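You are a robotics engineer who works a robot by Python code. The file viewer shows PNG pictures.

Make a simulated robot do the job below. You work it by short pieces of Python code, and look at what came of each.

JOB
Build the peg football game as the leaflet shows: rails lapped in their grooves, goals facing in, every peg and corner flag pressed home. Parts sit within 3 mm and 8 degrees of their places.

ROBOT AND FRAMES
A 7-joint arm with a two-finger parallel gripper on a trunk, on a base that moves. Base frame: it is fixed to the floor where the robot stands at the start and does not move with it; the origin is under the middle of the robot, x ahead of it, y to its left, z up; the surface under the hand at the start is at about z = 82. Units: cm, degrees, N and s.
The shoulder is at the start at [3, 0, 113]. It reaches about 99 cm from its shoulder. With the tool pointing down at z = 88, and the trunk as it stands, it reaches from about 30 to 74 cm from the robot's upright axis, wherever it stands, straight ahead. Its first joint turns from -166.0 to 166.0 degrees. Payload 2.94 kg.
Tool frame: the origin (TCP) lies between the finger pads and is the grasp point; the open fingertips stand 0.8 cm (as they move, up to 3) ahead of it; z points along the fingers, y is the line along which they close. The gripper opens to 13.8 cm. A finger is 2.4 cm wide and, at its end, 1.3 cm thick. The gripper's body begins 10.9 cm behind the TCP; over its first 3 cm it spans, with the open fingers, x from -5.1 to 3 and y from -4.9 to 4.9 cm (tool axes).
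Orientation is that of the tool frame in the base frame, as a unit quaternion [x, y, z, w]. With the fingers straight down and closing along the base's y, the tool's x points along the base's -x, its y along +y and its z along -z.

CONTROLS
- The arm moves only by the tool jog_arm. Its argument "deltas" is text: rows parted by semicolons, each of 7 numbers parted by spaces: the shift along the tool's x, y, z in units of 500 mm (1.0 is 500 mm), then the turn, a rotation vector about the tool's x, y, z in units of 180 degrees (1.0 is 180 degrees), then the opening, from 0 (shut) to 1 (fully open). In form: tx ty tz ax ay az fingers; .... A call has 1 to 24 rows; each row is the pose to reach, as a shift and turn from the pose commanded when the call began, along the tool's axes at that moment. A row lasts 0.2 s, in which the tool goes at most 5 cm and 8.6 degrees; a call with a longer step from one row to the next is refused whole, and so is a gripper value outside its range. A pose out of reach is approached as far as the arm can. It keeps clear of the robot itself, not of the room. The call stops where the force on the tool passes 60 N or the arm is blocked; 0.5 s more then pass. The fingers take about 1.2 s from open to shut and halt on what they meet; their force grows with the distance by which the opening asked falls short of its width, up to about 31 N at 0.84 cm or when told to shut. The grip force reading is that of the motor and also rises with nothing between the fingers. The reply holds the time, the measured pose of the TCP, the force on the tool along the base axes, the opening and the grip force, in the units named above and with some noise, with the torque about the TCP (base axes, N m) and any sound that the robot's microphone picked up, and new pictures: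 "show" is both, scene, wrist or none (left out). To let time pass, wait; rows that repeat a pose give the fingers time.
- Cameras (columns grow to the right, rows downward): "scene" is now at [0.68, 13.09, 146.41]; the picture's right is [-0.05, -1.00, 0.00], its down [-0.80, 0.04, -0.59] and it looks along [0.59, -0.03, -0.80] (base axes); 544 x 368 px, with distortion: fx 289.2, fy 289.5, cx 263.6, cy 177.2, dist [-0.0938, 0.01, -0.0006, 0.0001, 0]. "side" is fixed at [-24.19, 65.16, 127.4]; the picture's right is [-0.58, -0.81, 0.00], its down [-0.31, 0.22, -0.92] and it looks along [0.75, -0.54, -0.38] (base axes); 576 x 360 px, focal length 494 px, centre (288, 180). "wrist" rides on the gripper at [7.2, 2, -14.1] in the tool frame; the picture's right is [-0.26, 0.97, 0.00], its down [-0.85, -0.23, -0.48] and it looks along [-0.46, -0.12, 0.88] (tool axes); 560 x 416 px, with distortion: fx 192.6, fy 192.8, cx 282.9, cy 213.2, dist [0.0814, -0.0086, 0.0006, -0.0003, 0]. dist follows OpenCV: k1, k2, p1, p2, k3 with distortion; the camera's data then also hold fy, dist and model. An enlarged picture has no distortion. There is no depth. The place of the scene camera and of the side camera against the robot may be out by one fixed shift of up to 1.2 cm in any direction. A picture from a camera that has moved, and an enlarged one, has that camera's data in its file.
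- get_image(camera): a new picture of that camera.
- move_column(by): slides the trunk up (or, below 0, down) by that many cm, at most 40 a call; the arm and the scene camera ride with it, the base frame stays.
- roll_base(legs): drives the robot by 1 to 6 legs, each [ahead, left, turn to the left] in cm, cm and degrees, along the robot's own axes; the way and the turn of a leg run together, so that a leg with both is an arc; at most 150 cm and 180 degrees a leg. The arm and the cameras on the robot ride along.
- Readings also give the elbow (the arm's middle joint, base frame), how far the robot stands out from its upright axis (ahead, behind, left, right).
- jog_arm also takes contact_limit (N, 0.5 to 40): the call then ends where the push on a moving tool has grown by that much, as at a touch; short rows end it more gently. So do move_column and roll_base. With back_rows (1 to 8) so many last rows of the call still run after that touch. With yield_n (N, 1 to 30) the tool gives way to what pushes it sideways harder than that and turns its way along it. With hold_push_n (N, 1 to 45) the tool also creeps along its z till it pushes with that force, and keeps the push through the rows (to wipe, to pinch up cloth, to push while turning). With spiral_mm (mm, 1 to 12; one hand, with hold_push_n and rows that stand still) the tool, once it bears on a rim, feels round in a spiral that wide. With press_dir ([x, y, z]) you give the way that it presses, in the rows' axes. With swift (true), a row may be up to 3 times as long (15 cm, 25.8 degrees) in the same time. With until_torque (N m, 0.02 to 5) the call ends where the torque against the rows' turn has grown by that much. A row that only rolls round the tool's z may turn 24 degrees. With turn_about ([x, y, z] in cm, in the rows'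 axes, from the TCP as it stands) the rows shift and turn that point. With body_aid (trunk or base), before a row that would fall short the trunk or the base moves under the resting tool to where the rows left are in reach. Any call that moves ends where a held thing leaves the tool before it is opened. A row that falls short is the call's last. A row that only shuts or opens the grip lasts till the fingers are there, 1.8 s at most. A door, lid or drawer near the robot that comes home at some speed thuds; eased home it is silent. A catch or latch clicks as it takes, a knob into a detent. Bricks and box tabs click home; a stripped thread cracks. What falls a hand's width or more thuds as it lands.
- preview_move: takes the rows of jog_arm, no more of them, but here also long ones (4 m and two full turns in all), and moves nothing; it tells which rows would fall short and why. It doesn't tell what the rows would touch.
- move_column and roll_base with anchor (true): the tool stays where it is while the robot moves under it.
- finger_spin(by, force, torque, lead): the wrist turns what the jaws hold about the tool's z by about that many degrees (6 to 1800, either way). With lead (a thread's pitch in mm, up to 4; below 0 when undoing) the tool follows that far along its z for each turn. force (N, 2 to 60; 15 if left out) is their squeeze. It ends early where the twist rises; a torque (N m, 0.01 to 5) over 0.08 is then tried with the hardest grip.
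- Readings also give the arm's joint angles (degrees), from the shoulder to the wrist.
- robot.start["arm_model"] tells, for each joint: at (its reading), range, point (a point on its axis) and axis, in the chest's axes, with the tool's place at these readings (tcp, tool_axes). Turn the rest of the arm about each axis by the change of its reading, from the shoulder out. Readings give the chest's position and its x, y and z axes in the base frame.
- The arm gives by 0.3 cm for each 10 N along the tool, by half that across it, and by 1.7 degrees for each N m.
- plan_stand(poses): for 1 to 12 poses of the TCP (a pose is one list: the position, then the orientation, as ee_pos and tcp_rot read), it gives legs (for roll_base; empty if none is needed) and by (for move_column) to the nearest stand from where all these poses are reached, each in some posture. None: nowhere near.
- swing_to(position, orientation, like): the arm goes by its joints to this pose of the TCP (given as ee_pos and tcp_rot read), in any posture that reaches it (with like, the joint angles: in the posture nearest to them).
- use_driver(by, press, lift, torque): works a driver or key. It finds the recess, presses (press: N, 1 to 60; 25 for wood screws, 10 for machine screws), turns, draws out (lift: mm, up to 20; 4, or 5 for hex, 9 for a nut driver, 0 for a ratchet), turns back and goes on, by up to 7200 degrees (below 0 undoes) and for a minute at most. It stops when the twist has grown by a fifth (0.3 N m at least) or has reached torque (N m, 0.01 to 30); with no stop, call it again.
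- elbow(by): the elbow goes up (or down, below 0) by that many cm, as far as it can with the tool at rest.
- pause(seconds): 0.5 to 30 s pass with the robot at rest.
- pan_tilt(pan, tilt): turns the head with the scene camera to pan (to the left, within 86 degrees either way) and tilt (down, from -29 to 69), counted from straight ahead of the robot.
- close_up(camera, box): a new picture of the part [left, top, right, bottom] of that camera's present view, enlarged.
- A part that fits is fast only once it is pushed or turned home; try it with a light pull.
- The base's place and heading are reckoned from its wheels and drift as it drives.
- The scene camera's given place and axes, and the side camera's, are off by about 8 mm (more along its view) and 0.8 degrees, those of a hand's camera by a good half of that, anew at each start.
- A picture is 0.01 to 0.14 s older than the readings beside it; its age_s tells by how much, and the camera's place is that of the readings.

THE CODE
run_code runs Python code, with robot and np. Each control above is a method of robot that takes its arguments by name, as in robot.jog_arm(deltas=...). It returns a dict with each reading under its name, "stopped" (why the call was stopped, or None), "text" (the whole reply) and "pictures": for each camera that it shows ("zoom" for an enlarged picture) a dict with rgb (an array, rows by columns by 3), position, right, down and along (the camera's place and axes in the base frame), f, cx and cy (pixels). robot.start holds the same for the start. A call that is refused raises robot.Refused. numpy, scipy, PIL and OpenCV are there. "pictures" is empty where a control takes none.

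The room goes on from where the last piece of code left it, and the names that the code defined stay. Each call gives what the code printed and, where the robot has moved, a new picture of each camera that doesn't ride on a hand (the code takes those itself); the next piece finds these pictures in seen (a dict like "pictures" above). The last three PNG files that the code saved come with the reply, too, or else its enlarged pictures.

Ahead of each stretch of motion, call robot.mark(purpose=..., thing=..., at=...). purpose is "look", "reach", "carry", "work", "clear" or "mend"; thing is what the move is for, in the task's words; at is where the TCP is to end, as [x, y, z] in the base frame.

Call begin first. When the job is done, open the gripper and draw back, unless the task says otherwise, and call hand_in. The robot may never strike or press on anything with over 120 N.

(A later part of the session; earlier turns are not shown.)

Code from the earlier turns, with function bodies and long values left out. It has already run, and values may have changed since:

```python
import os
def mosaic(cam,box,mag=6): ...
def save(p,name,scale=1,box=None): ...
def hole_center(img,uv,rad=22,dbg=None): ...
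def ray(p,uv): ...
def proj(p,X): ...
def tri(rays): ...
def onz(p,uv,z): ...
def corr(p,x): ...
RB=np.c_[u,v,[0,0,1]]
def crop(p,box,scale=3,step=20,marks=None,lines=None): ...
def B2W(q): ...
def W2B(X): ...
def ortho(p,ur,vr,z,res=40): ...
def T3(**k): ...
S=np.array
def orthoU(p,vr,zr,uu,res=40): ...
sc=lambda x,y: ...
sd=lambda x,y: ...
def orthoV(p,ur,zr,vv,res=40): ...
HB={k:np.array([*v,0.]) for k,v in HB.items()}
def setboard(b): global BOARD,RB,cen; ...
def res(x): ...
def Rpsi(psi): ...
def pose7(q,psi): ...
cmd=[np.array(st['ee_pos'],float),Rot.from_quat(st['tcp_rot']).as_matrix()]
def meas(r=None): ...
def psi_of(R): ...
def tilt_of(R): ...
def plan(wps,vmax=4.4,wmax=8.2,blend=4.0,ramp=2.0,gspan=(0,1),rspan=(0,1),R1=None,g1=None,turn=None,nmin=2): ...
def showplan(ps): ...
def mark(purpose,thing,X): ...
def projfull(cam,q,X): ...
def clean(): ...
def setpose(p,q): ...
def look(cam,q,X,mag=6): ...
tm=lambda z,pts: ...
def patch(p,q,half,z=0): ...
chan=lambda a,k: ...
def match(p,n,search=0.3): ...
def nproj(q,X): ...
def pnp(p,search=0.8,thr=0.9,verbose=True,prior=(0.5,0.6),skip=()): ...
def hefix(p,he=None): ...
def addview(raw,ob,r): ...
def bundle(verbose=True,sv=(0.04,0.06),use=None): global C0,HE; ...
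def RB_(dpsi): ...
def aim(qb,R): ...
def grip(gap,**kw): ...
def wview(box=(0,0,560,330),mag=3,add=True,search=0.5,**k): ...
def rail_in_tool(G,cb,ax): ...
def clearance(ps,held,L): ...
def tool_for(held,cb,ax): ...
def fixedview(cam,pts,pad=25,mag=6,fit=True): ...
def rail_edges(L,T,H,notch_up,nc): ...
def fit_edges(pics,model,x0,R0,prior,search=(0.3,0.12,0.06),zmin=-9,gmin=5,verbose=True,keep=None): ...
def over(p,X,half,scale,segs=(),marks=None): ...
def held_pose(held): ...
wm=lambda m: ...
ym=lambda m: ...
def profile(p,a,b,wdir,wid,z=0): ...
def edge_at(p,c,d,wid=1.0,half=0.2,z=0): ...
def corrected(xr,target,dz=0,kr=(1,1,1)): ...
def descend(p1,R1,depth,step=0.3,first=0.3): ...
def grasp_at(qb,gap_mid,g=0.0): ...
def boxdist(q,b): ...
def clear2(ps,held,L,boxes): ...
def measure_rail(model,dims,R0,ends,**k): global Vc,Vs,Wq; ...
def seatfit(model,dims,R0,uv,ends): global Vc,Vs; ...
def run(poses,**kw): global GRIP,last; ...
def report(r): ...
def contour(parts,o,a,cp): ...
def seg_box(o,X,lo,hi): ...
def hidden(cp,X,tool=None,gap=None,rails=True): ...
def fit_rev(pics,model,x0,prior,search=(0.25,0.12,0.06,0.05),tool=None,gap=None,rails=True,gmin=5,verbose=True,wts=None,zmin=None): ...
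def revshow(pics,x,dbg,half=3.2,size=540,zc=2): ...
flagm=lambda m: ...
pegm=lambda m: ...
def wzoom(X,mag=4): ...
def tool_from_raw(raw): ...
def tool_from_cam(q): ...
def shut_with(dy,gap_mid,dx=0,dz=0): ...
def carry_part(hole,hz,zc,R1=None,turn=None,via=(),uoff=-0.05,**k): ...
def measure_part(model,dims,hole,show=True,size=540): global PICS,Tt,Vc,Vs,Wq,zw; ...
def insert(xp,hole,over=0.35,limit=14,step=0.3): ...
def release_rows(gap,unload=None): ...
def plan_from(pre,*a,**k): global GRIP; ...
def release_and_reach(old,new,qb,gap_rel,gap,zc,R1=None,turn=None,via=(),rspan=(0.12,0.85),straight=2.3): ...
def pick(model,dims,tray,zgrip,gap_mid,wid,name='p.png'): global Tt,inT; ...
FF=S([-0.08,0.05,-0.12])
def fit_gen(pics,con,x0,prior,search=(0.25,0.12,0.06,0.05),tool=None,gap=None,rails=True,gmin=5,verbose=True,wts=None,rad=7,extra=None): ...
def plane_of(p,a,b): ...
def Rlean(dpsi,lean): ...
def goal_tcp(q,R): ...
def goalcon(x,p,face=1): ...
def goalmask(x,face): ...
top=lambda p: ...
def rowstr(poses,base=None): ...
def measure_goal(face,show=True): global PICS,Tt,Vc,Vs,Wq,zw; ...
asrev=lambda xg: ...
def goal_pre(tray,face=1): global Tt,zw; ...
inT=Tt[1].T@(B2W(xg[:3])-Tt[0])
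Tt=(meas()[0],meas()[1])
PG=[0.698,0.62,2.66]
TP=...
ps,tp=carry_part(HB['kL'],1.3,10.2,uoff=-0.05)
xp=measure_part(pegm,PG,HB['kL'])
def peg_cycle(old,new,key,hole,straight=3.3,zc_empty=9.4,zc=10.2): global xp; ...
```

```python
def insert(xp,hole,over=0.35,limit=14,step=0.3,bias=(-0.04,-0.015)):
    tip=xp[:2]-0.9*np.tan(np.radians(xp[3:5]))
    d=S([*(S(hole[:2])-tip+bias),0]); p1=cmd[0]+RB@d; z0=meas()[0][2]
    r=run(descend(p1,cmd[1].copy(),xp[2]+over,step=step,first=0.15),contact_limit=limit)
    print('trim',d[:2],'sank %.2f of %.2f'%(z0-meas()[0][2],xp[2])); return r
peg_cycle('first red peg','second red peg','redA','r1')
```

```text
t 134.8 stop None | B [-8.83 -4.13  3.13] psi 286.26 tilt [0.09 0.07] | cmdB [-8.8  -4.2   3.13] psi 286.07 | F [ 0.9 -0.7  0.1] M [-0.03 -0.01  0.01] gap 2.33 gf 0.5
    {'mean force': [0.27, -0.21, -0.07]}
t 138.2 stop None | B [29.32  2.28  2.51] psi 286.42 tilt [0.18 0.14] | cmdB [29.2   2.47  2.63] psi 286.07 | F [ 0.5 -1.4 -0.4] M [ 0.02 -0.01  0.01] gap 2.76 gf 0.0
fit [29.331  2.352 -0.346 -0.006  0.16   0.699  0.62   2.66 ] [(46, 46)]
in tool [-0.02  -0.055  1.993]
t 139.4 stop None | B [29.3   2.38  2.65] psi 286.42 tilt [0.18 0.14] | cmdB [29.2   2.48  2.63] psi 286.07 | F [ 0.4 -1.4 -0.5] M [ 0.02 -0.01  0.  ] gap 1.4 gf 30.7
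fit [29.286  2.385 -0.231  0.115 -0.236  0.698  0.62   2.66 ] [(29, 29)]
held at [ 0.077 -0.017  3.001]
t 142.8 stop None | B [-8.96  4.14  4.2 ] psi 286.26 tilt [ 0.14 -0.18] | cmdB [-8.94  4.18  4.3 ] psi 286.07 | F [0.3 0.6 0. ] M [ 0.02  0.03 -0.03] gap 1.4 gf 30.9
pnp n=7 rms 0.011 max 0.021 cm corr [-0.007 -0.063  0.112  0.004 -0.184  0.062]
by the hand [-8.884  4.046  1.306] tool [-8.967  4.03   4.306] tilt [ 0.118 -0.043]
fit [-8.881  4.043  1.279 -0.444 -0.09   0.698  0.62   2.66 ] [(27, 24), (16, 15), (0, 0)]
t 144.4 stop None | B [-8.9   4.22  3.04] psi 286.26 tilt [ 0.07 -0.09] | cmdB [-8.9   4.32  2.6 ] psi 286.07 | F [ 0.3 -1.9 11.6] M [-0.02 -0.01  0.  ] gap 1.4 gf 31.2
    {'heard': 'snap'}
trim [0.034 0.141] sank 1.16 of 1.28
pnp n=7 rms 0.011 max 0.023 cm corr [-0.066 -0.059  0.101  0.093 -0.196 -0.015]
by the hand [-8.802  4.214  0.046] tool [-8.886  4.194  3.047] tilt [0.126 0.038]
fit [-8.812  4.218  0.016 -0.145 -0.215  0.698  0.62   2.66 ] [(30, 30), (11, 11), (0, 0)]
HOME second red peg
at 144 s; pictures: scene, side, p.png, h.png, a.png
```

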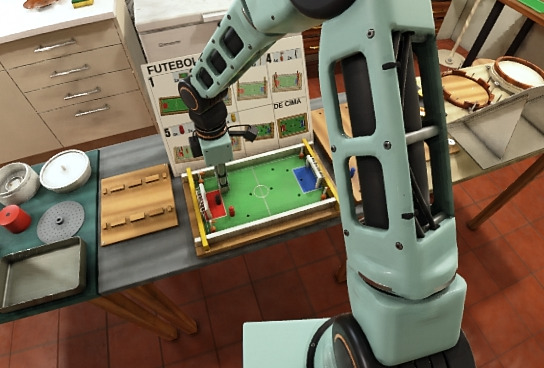

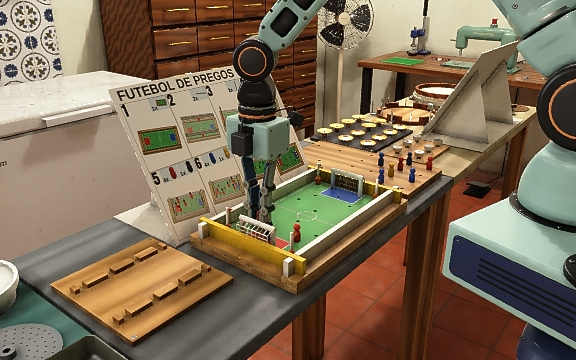

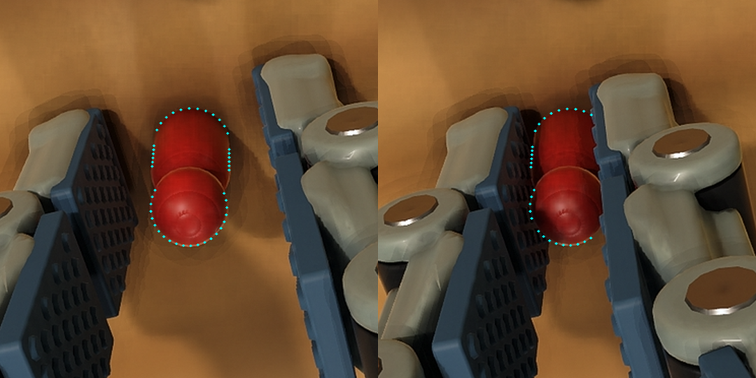

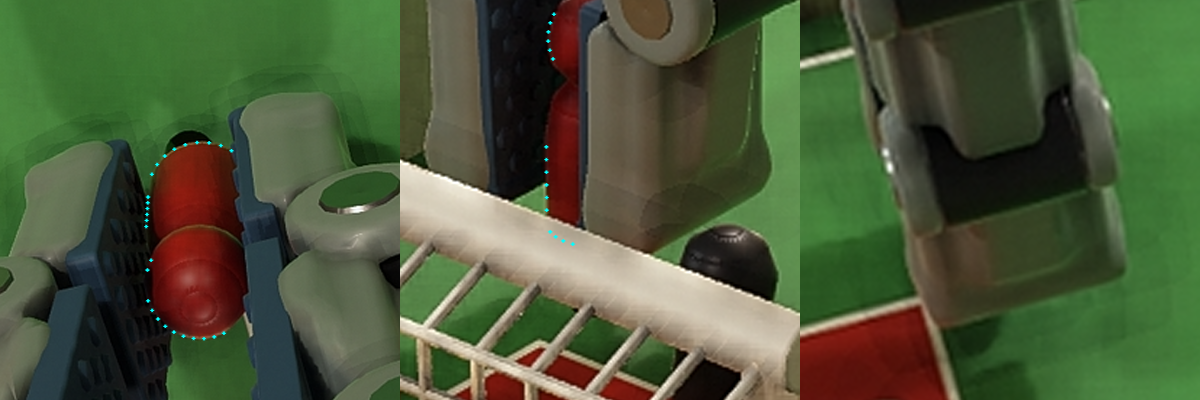

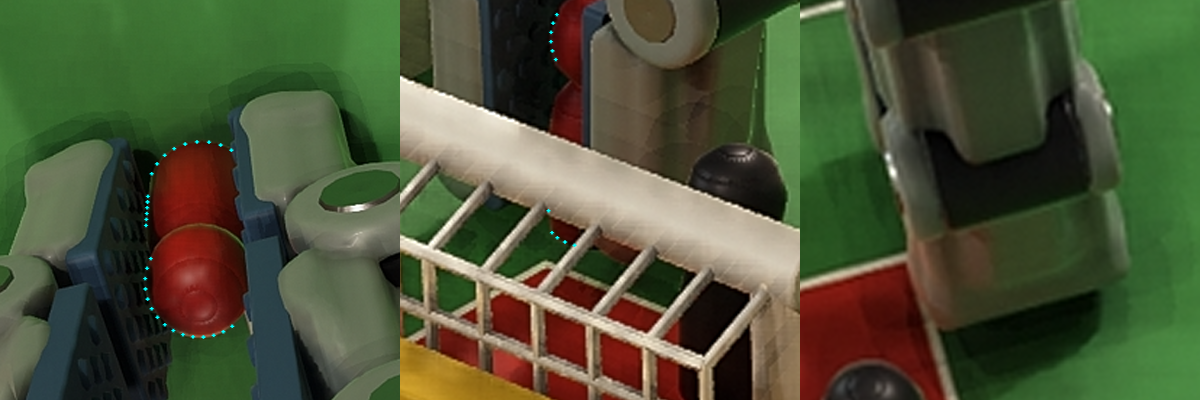

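```python
peg_cycle('second red peg','third red peg','redB','r3')
```

```text
t 145.1 stop None | B [-8.8   4.13  2.87] psi 286.26 tilt [ 0.07 -0.09] | cmdB [-8.9   4.32  2.93] psi 286.07 | F [ 0.2 -0.4 -0.4] M [ 0.02  0.03 -0.02] gap 2.36 gf 0.8
t 148.7 stop None | B [33.97 -2.75  2.67] psi 286.10 tilt [0.09 0.07] | cmdB [34.   -2.73  2.63] psi 286.07 | F [-0.7  0.4 -0.4] M [ 0.02 -0.02  0.  ] gap 2.75 gf 0.1
fit [34.098 -2.779 -0.293 -0.059  0.013  0.699  0.621  2.66 ] [(46, 45)]
in tool [ 0.038 -0.017  2.053]
t 149.6 stop None | B [33.98 -2.76  2.7 ] psi 286.10 tilt [0.09 0.07] | cmdB [34.   -2.75  2.63] psi 286.07 | F [-0.8 -0.2  0.3] M [-0.01  0.    0.01] gap 1.39 gf 30.7
fit [34.1   -2.777 -0.273 -0.117 -0.127  0.698  0.62   2.66 ] [(29, 29)]
held at [ 0.024 -0.024  3.049]
t 153.0 stop None | B [-2.92 -0.1   4.18] psi 286.10 tilt [0.09 0.07] | cmdB [-2.88 -0.02  4.35] psi 286.07 | F [-0.4  0.5 -0.3] M [ 0.03  0.   -0.01] gap 1.39 gf 31.3
pnp n=9 rms 0.008 max 0.013 cm corr [ 0.015 -0.164 -0.061  0.027  0.123  0.077]
by the hand [-2.92  -0.153  1.21 ] tool [-2.94  -0.179  4.259] tilt [-0.073  0.05 ]
fit [-2.914 -0.153  1.179 -0.371 -0.132  0.698  0.62   2.66 ] [(28, 24), (19, 19), (0, 0)]
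t 154.6 stop None | B [-2.79  0.02  3.05] psi 286.10 tilt [0.09 0.07] | cmdB [-2.82  0.11  2.75] psi 286.07 | F [ 0.  -0.3  7. ] M [ 0.01  0.03 -0.05] gap 1.39 gf 30.4
    {'heard': 'snap'}
trim [0.069 0.135] sank 1.13 of 1.18
pnp n=9 rms 0.007 max 0.012 cm corr [ 0.001 -0.131 -0.071  0.085  0.06   0.024]
by the hand [-2.759  0.037  0.047] tool [-2.781  0.01   3.096] tilt [-0.045  0.075]
fit [-2.79   0.037  0.027  1.346 -0.008  0.698  0.62   2.66 ] [(30, 28), (19, 19), (0, 0)]
HOME third red peg
at 155 s; pictures: scene, side, p.png, h.png, a.png
```

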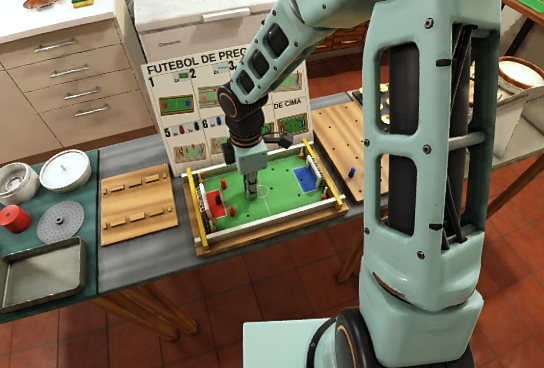

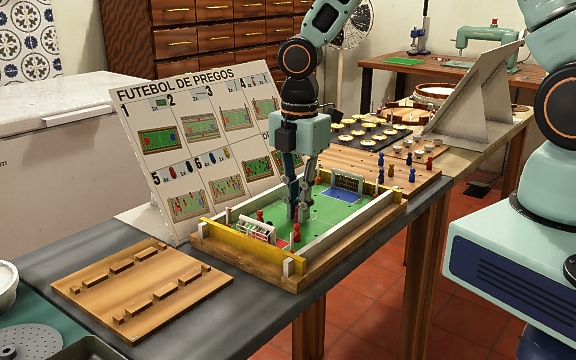

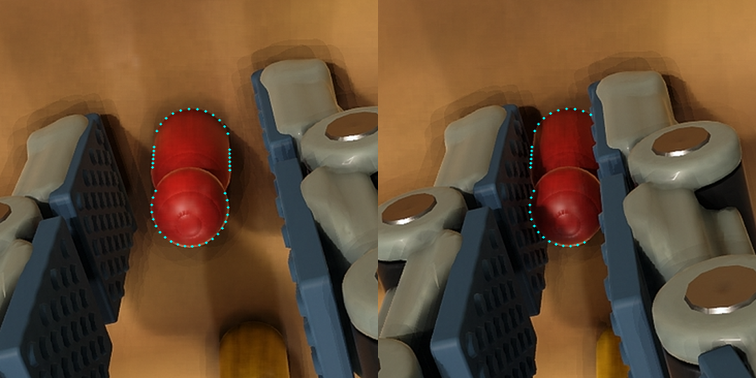

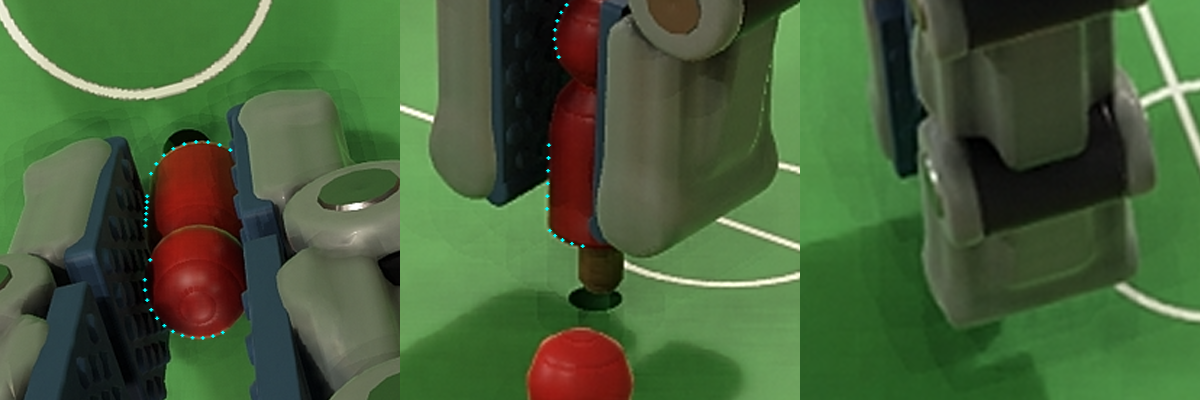

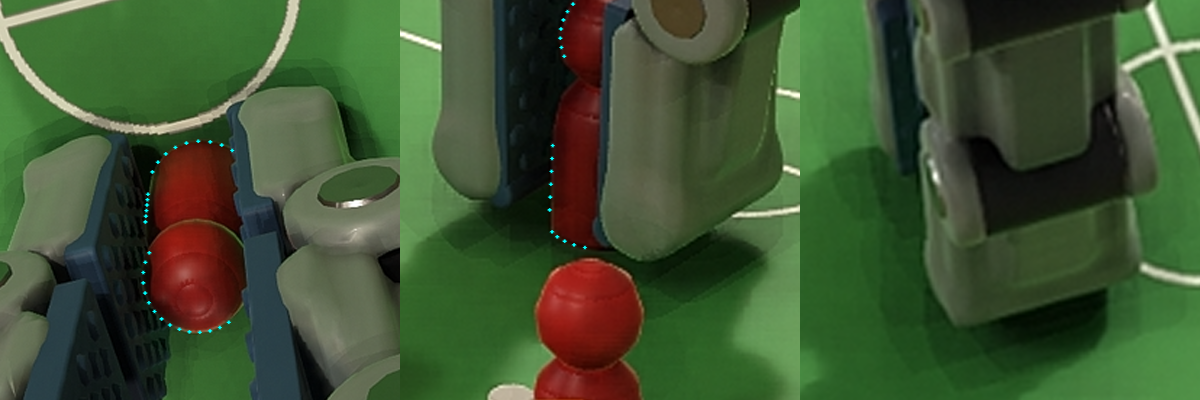

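```python
insert.__defaults__=(0.35,14,0.3,(-0.055,-0.03))
def peg_cycle(old,new,key,hole,straight=3.3,zc_empty=9.4,zc=10.2):
    global xp
    r=release_and_reach(old,new,S([*TP[key],2.85])+FF+[0,0.02,0],2.4,2.8,zc_empty,R1=RB_(270.15),straight=straight)
    assert r['stopped'] is None
    pick(pegm,PG,TP[key],1.0,2.1,(1.2,1.55))
    ps,tp=carry_part(HB[hole]+[0,0.09,0],1.33,zc,uoff=-0.02)
    mark('carry',new,tp-[0,0,1.3])
    r=run(ps); assert r['stopped'] is None and 1.2<r['finger_gap']<1.55
    xp=measure_part(pegm,PG,HB[hole],size=400); os.replace('a.png','h.png')
    est=W2B(Tt[0]+Tt[1]@inT)
    assert np.abs(est[:2]-xp[:2]).max()<0.1 and abs(est[2]-xp[2])<0.15 and np.abs(xp[:2]-HB[hole][:2]).max()<0.35 and np.abs(xp[3:5]).max()<2
    mark('work',new,cmd[0]-[0,0,1.3])
    r=insert(xp,HB[hole],over=0.4)
    xp=measure_part(pegm,PG,HB[hole],size=400)
    assert 'snap' in str(r.get('heard')) and xp[2]<0.12,'not home'
    print('HOME',new)
peg_cycle('third red peg','fourth red peg','redD','r4')
```

```text
t 155.2 stop None | B [-2.84 -0.04  3.  ] psi 286.10 tilt [ 0.16 -0.02] | cmdB [-2.82  0.11  2.98] psi 286.07 | F [-0.   0.6  0.2] M [-0.06 -0.    0.  ] gap 2.38 gf 0.1
t 158.9 stop None | B [38.95 -7.99  2.81] psi 286.17 tilt [ 0.14 -0.18] | cmdB [38.82 -7.93  2.73] psi 286.07 | F [0.2 0.1 0.1] M [-0.08  0.06 -0.01] gap 2.76 gf 0.0
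fit [38.929 -7.841 -0.349  0.008  0.131  0.699  0.62   2.66 ] [(45, 45)]
in tool [0.068 0.012 2.201]
t 159.8 stop None | B [38.82 -7.96  2.82] psi 286.17 tilt [ 0.14 -0.18] | cmdB [38.82 -7.98  2.73] psi 286.07 | F [-0.2  0.6 -0.1] M [ 0.    0.01 -0.02] gap 1.39 gf 30.9
fit [38.788 -7.94  -0.48  -0.146 -0.045  0.698  0.62   2.66 ] [(30, 29)]
held at [ 0.072 -0.034  3.198]
t 163.2 stop None | B [5.25 5.92 4.51] psi 286.17 tilt [ 0.14 -0.18] | cmdB [5.11 5.86 4.53] psi 286.07 | F [-0.  -0.4  0.5] M [ 0.02  0.02 -0.01] gap 1.39 gf 30.5
pnp n=9 rms 0.014 max 0.024 cm corr [ 0.001 -0.128 -0.009  0.111 -0.205 -0.019]
by the hand [5.246 5.786 1.348] tool [5.171 5.747 4.546] tilt [0.064 0.083]
fit [ 5.258  5.768  1.371 -0.308 -0.515  0.698  0.62   2.66 ] [(28, 25), (19, 19), (0, 0)]
t 165.1 stop None | B [4.94 5.78 3.17] psi 286.17 tilt [ 0.32 -0.04] | cmdB [4.99 5.85 2.76] psi 286.07 | F [ 1.3 -0.9  9.6] M [-0.07 -0.05 -0.03] gap 1.39 gf 30.9
    {'heard': 'snap'}
trim [-0.118 -0.006] sank 1.34 of 1.37
pnp n=9 rms 0.015 max 0.026 cm corr [-0.121 -0.166 -0.049  0.177 -0.137  0.073]
by the hand [5.145 5.817 0.   ] tool [5.065 5.774 3.198] tilt [0.144 0.165]
fit [ 5.175  5.812  0.028 -1.666 -0.584  0.698  0.62   2.66 ] [(29, 27), (19, 19), (0, 0)]
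HOME fourth red peg
at 165 s; pictures: scene, side, p.png, h.png, a.png
```

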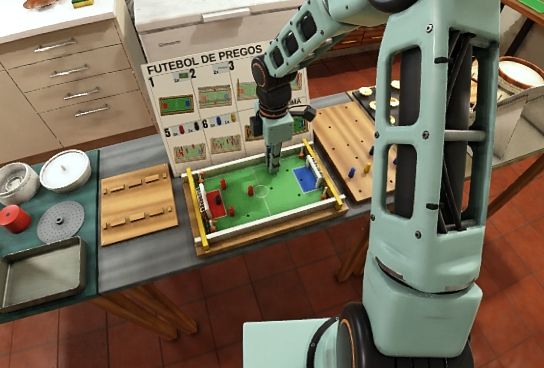

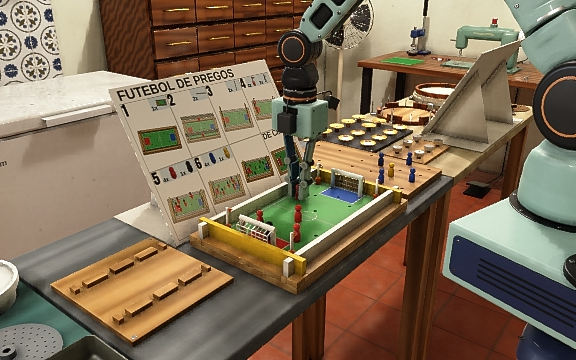

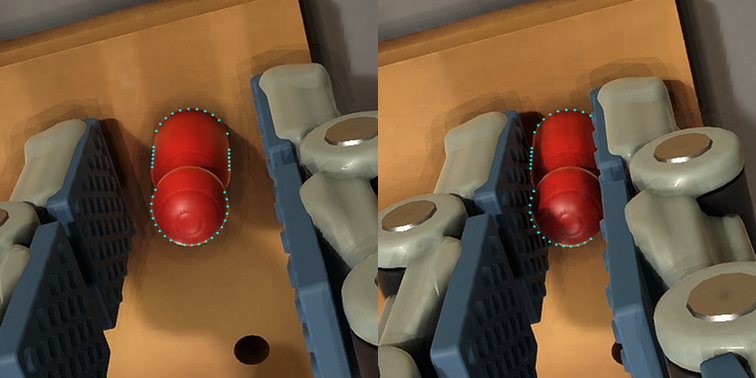

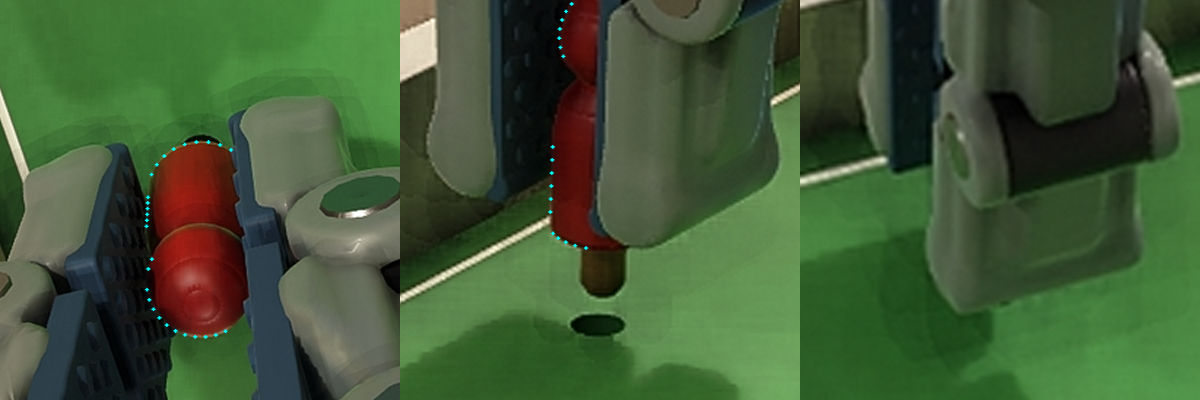

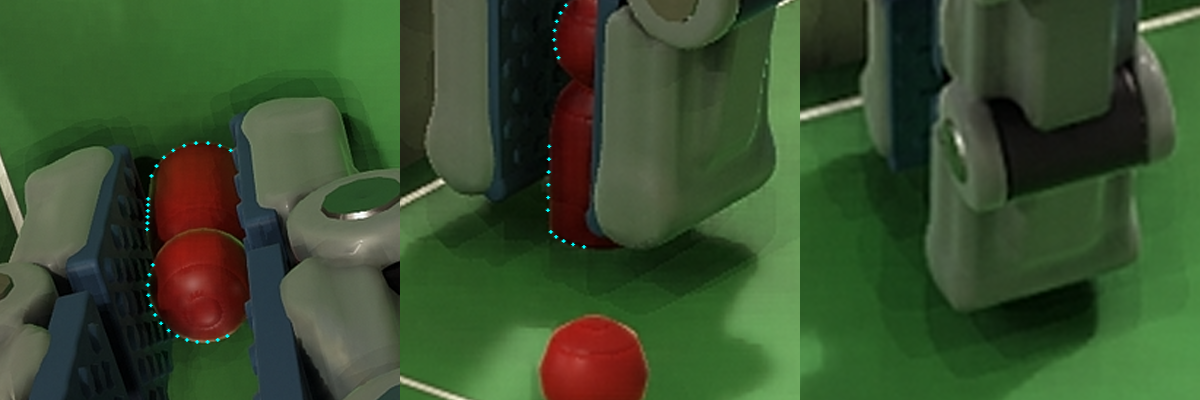

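```python
def insert(xp,hole,over=0.35,limit=15,step=0.3):
    tip=xp[:2]-0.9*np.tan(np.radians(xp[3:5])); t=S(hole[:2])-tip
    t=S([max(t[0]-0.06,0.3*t[0]) if t[0]>0 else t[0]-0.005, t[1]-0.035])
    p1=cmd[0]+RB@S([*t,0]); z0=meas()[0][2]
    r=run(descend(p1,cmd[1].copy(),xp[2]+over,step=step,first=0.15),contact_limit=limit)
    print('trim',t,'sank %.2f of %.2f'%(z0-meas()[0][2],xp[2])); return r
peg_cycle('fourth red peg','yellow keeper','yellow','kR',zc=11.0)
```

```text
t 165.8 stop None | B [5.06 5.8  2.98] psi 286.17 tilt [ 0.23 -0.11] | cmdB [4.99 5.85 3.08] psi 286.07 | F [ 0.6 -0.6  0. ] M [-0.   -0.01 -0.02] gap 2.35 gf 0.2
t 168.6 stop None | B [29.22 -2.85  2.86] psi 286.26 tilt [ 0.23 -0.11] | cmdB [29.22 -2.73  2.73] psi 286.07 | F [ 0.3 -0.7 -0.7] M [ 0.   -0.03  0.01] gap 2.74 gf 0.1
fit [29.206 -2.771 -0.356  0.081 -0.072  0.699  0.621  2.66 ] [(46, 44)]
in tool [ 0.036 -0.036  2.221]
t 169.5 stop None | B [29.21 -2.86  2.85] psi 286.26 tilt [ 0.23 -0.11] | cmdB [29.22 -2.73  2.73] psi 286.07 | F [ 0.4  0.5 -0.1] M [-0.   -0.01 -0.03] gap 1.4 gf 31.0
    {'mean force': [0.28, -0.17, -0.51]}
fit [29.193 -2.778 -0.373 -0.075 -0.308  0.698  0.62   2.66 ] [(30, 30)]
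held at [ 0.031 -0.027  3.218]
t 172.2 stop None | B [11.27  0.07  4.55] psi 286.42 tilt [0.34 0.12] | cmdB [11.15  0.06  4.55] psi 286.07 | F [-0.  -0.5 -0.1] M [ 0.    0.   -0.02] gap 1.4 gf 30.8
pnp n=6 rms 0.007 max 0.016 cm corr [-0.06   0.001  0.012 -0.003 -0.066 -0.021]
by the hand [11.259  0.052  1.315] tool [11.219  0.021  4.533] tilt [0.169 0.069]
fit [11.279  0.048  1.326 -0.498 -0.54   0.698  0.62   2.66 ] [(28, 26), (21, 21), (0, 0)]
t 173.9 stop None | B [11.21  0.05  3.1 ] psi 286.26 tilt [0.27 0.21] | cmdB [11.06 -0.03  2.82] psi 286.07 | F [0.6 1.6 8.8] M [ 0.04  0.02 -0.03] gap 1.4 gf 31.0
    {'heard': 'snap'}
trim [-0.092 -0.092] sank 1.45 of 1.33
pnp n=6 rms 0.010 max 0.021 cm corr [-0.067 -0.008 -0.022  0.052 -0.035  0.074]
by the hand [11.182  0.001 -0.014] tool [11.136 -0.042  3.203] tilt [0.269 0.28 ]
fit [11.204  0.01   0.023 -0.91  -1.288  0.699  0.62   2.66 ] [(29, 26), (21, 21), (0, 0)]
HOME yellow keeper
at 174 s; pictures: scene, side, p.png, h.png, a.png
```

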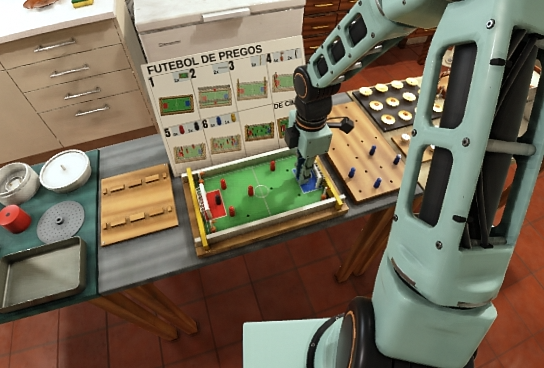

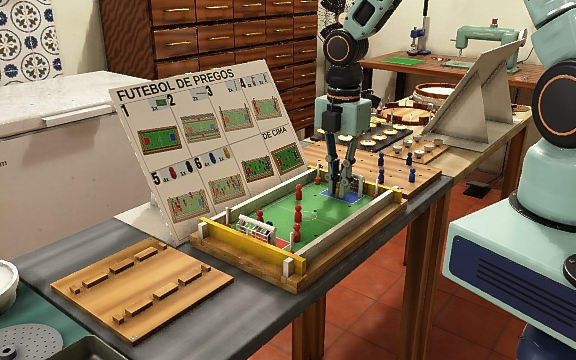

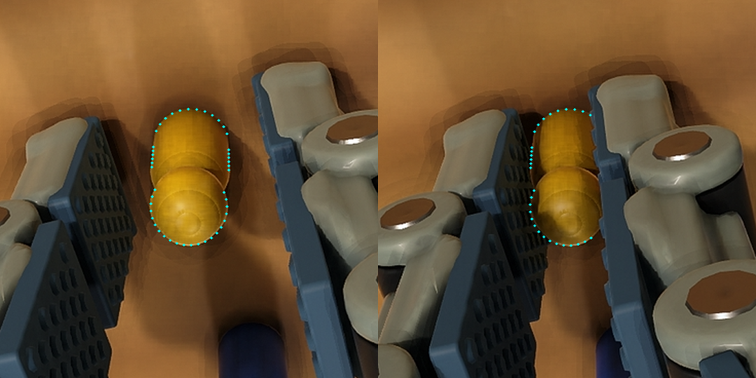

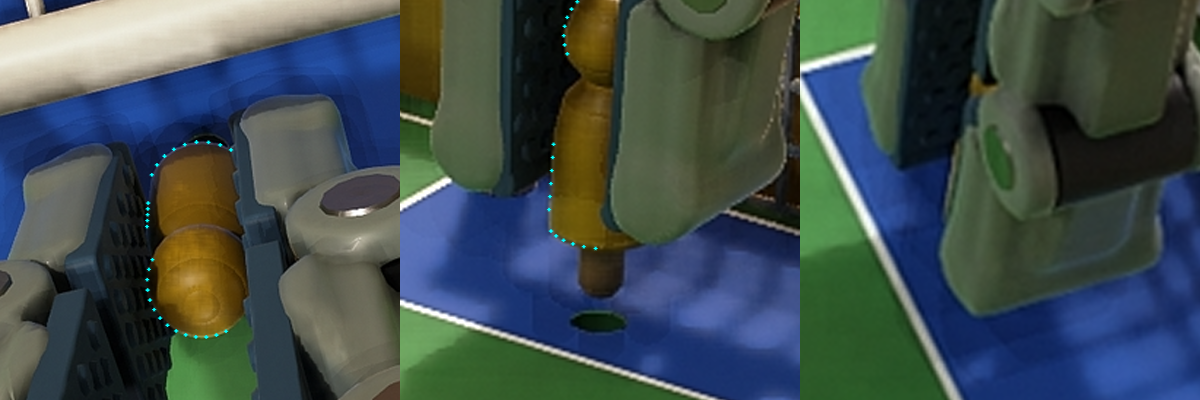

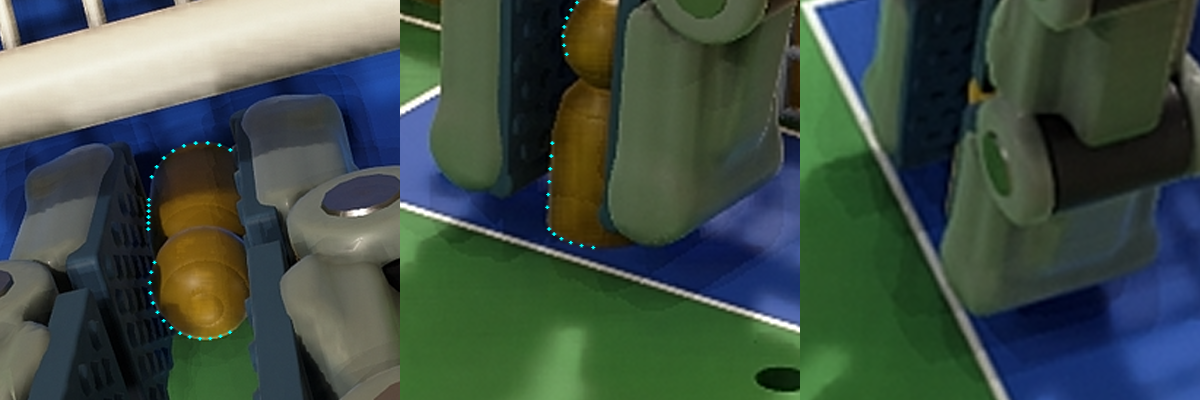

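```python
peg_cycle('yellow keeper','first blue peg','blueB','b4',straight=4.8,zc_empty=10.2,zc=10.4)
```

```text
t 174.7 stop None | B [11.1   0.03  3.05] psi 286.10 tilt [ 0.12 -0.34] | cmdB [11.06 -0.03  3.08] psi 286.07 | F [-0.1 -0.4  0.4] M [ 0.05  0.03 -0.01] gap 2.34 gf 0.0
t 177.1 stop None | B [24.52 -2.62  2.79] psi 286.10 tilt [ 0.14 -0.18] | cmdB [24.42 -2.73  2.73] psi 286.07 | F [ 0.2  0.  -0.4] M [ 0.04 -0.01  0.03] gap 2.89 gf 0.1
fit [24.437 -2.736 -0.373  0.032  0.11   0.699  0.62   2.66 ] [(45, 45)]
in tool [0.006 0.029 2.165]
t 178.1 stop None | B [24.5  -2.74  2.79] psi 286.10 tilt [ 0.14 -0.18] | cmdB [24.42 -2.8   2.73] psi 286.07 | F [ 1.3  0.8 -0.3] M [-0.    0.02  0.02] gap 1.41 gf 31.0
fit [24.342 -2.85  -0.36   0.248 -0.154  0.698  0.62   2.66 ] [(30, 30)]
held at [ 0.024 -0.032  3.172]
t 181.1 stop None | B [-5.26 -5.81  4.39] psi 286.10 tilt [ 0.14 -0.18] | cmdB [-5.24 -5.74  4.5 ] psi 286.07 | F [ 0.3 -0.5 -0.1] M [ 0.01 -0.01  0.03] gap 1.41 gf 30.5
pnp n=8 rms 0.006 max 0.011 cm corr [-0.062 -0.025 -0.026  0.026 -0.147 -0.027]
by the hand [-5.223 -5.777  1.222] tool [-5.252 -5.807  4.394] tilt [ 0.075 -0.028]
fit [-5.195 -5.789  1.289 -0.278 -0.282  0.699  0.62   2.66 ] [(28, 22), (20, 20), (0, 0)]
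t 182.8 stop None | B [-5.13 -5.8   3.06] psi 286.26 tilt [0.09 0.07] | cmdB [-5.26 -5.79  2.81] psi 286.07 | F [-2.1  0.2  8.8] M [-0.    0.07 -0.03] gap 1.41 gf 31.2
    {'heard': 'snap'}
trim [-0.015 -0.051] sank 1.33 of 1.29
pnp n=7 rms 0.005 max 0.008 cm corr [-0.048 -0.052 -0.121 -0.04  -0.105 -0.02 ]
by the hand [-5.22  -5.779 -0.064] tool [-5.241 -5.815  3.108] tilt [-0.048  0.067]
fit [-5.196 -5.783  0.009 -0.087 -0.599  0.698  0.62   2.66 ] [(28, 27), (20, 20), (0, 0)]
HOME first blue peg
at 183 s; pictures: scene, side, p.png, h.png, a.png
```

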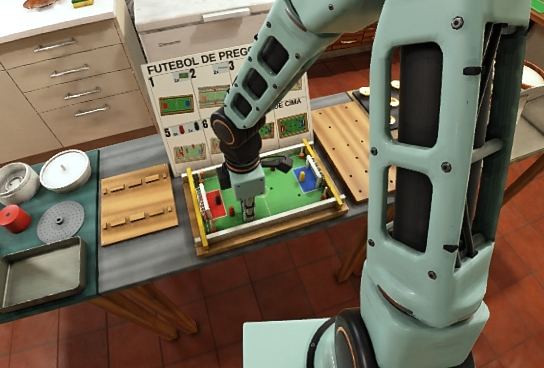

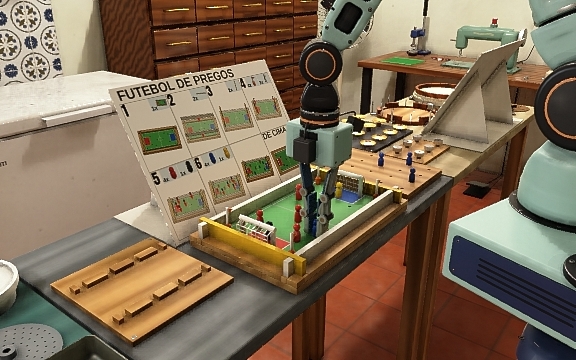

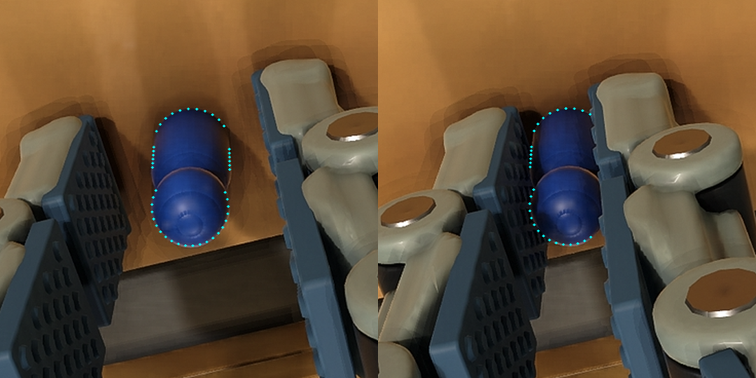

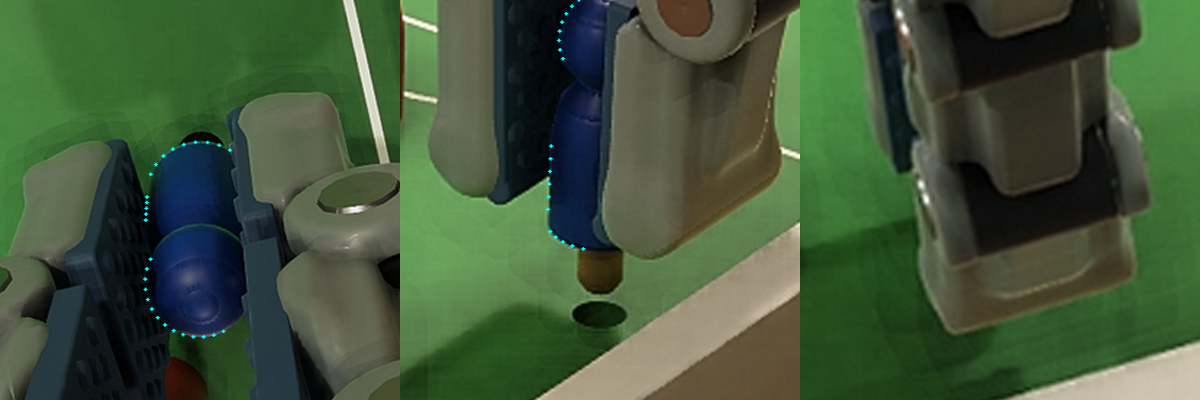

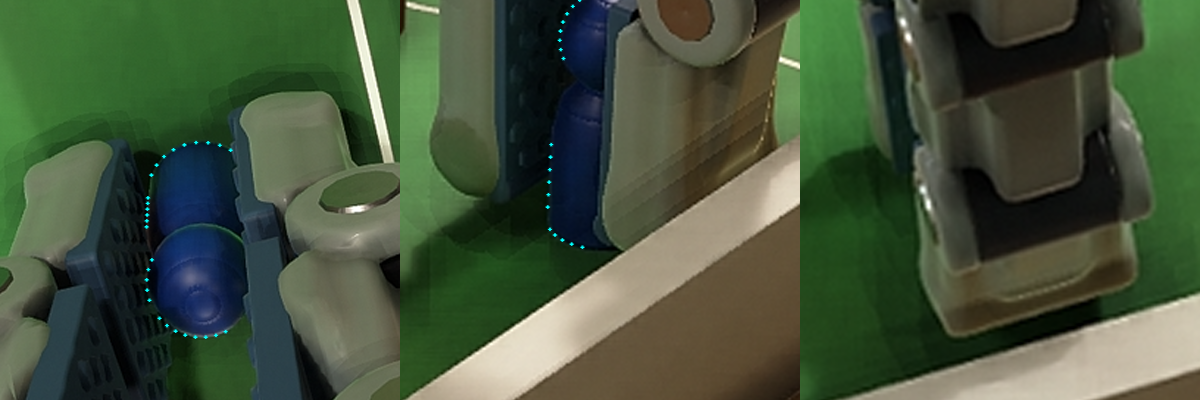

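```python
FILLED={'fFL','fNL','fFR','fNR','gLF','gLN','gRF','gRN','kL','kR','r1','r2','r3','r4','b4'}
d_=list(pnp.__defaults__); d_[-1]=FILLED; pnp.__defaults__=tuple(d_)
peg_cycle('first blue peg','second blue peg','blueD','b3',zc_empty=9.6,zc=10.4); FILLED.add('b3')
```

```text
t 183.6 stop None | B [-5.21 -5.94  2.9 ] psi 286.26 tilt [0.09 0.07] | cmdB [-5.26 -5.79  2.99] psi 286.07 | F [-0.1  0.2 -0.6] M [ 0.   -0.02  0.02] gap 2.37 gf 0.0
t 186.8 stop None | B [29.17 -7.96  2.61] psi 286.42 tilt [ 0.16 -0.02] | cmdB [29.22 -7.93  2.73] psi 286.07 | F [ 0.1 -0.5  0.8] M [-0.    0.02  0.  ] gap 2.76 gf 0.1
fit [29.155 -7.93  -0.346 -0.07   0.178  0.699  0.62   2.66 ] [(46, 45)]
in tool [-0.03  -0.041  2.176]
t 188.0 stop None | B [29.22 -7.82  2.92] psi 286.42 tilt [0.18 0.14] | cmdB [29.22 -7.93  2.73] psi 286.07 | F [-0.6 -0.6 -0.2] M [ 0.02 -0.01  0.  ] gap 1.41 gf 31.0
    {'mean force': [-0.12, -0.01, -0.27]}
fit [29.22  -7.899 -0.184  0.36   0.035  0.698  0.62   2.66 ] [(30, 29)]
held at [ 0.026 -0.023  3.186]
t 191.0 stop None | B [ 2.9  -0.02  4.47] psi 286.42 tilt [ 0.16 -0.02] | cmdB [2.75 0.07 4.52] psi 286.07 | F [-0.2  0.3 -0.5] M [ 0.01 -0.01 -0.02] gap 1.41 gf 31.1
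pnp n=6 rms 0.009 max 0.011 cm corr [-0.014 -0.087 -0.005 -0.147 -0.155  0.107]
by the hand [ 2.858 -0.006  1.29 ] tool [ 2.823 -0.029  4.476] tilt [ 0.159 -0.007]
fit [ 2.852 -0.     1.305 -0.454 -0.205  0.698  0.62   2.66 ] [(28, 21), (20, 20), (0, 0)]
t 192.7 stop None | B [2.81 0.09 3.1 ] psi 286.42 tilt [ 0.16 -0.02] | cmdB [2.69 0.03 2.81] psi 286.07 | F [ 1.2 -0.2  9.9] M [-0.02 -0.01 -0.01] gap 1.41 gf 31.1
    {'heard': 'snap'}
trim [-0.064 -0.038] sank 1.37 of 1.31
pnp n=6 rms 0.009 max 0.011 cm corr [-0.06  -0.039  0.    -0.064 -0.099 -0.043]
by the hand [ 2.783  0.022 -0.008] tool [ 2.746 -0.005  3.177] tilt [0.203 0.058]
fit [ 2.789  0.026 -0.003 -1.005 -0.106  0.699  0.62   2.66 ] [(30, 26), (18, 16), (0, 0)]
HOME second blue peg
at 193 s; pictures: scene, side, p.png, h.png, a.png
```

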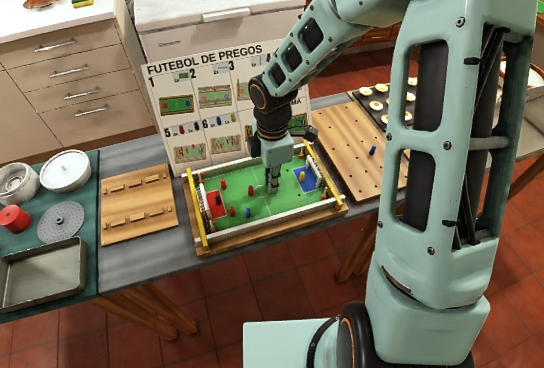

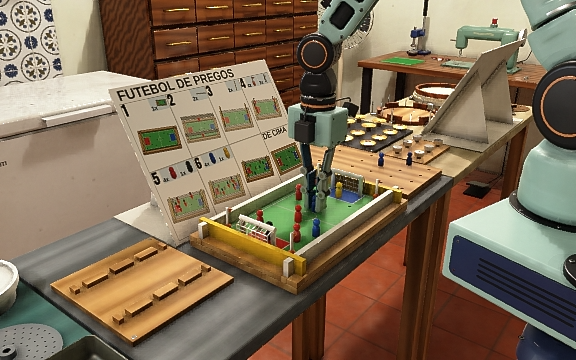

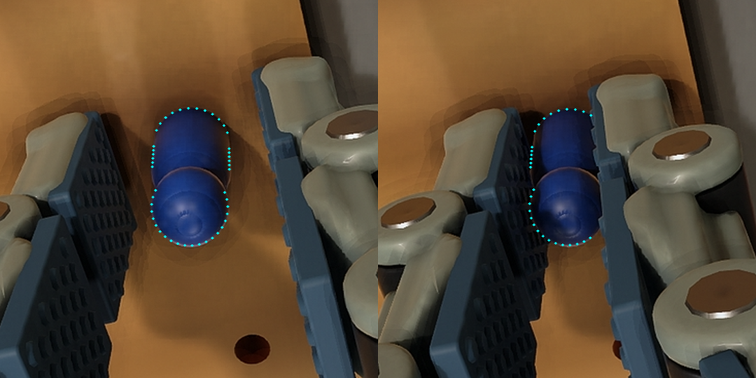

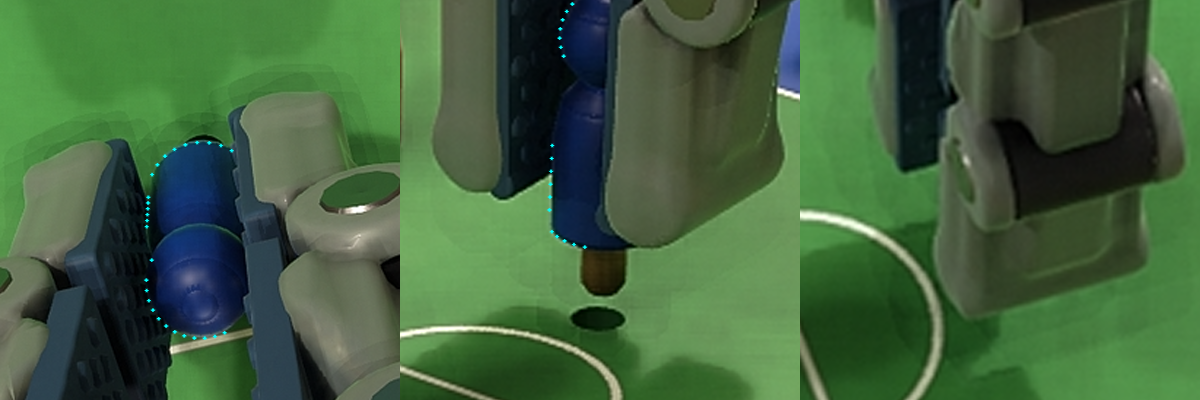

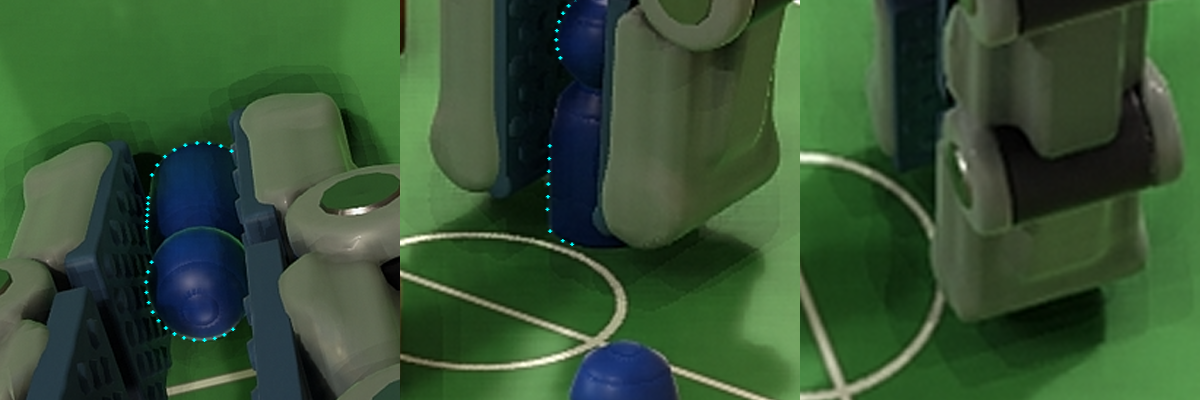

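```python
peg_cycle('second blue peg','third blue peg','blueA','b2',zc_empty=9.6,zc=10.6); FILLED.add('b2')
```

```text
t 193.5 stop None | B [ 2.73 -0.01  3.08] psi 286.35 tilt [0.09 0.07] | cmdB [2.69 0.03 3.06] psi 286.07 | F [0.2 1.4 1.1] M [0.   0.04 0.  ] gap 2.35 gf 0.0
t 196.5 stop None | B [34.02  2.53  2.69] psi 286.35 tilt [0.02 0.16] | cmdB [34.02  2.47  2.73] psi 286.07 | F [-0.1  0.2 -0.2] M [ 0.01  0.01 -0.01] gap 2.8 gf 0.1
fit [34.049  2.461 -0.365  0.038  0.214  0.699  0.62   2.66 ] [(46, 46)]
in tool [ 0.104 -0.002  2.079]
t 197.7 stop None | B [34.09  2.53  2.78] psi 286.26 tilt [0.2 0.3] | cmdB [34.02  2.43  2.73] psi 286.07 | F [ 0.2 -0.1 -0.5] M [ 0.01 -0.01 -0.02] gap 1.37 gf 30.4
fit [34.139  2.446 -0.207  0.636 -0.15   0.698  0.619  2.66 ] [(30, 29)]
held at [ 0.121 -0.001  3.096]
t 200.5 stop None | B [8.66 4.34 4.37] psi 286.10 tilt [ 0.16 -0.02] | cmdB [8.66 4.29 4.43] psi 286.07 | F [ 0.2 -0.2  0.1] M [0.01 0.03 0.  ] gap 1.37 gf 30.7
pnp n=6 rms 0.012 max 0.028 cm corr [-0.034 -0.055 -0.085  0.041 -0.043  0.041]
by the hand [8.773 4.291 1.331] tool [8.645 4.291 4.427] tilt [ 0.134 -0.026]
fit [ 8.727  4.296  1.2   -0.265  0.41   0.699  0.62   2.66 ] [(28, 26), (20, 20), (0, 0)]
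t 202.1 stop None | B [8.7  4.15 3.14] psi 286.26 tilt [0.37 0.28] | cmdB [8.68 4.16 2.83] psi 286.07 | F [-1.1  1.2  9.4] M [0.01 0.03 0.  ] gap 1.37 gf 30.8
    {'heard': 'snap'}
trim [ 0.021 -0.125] sank 1.23 of 1.20
pnp n=8 rms 0.012 max 0.029 cm corr [-0.008 -0.051 -0.047 -0.071  0.024  0.021]
by the hand [8.861 4.198 0.106] tool [8.732 4.184 3.202] tilt [0.15 0.22]
fit [ 8.814  4.221  0.016  0.125 -0.536  0.698  0.62   2.66 ] [(29, 26), (18, 18), (0, 0)]
HOME third blue peg
at 202 s; pictures: scene, side, p.png, h.png, a.png
```

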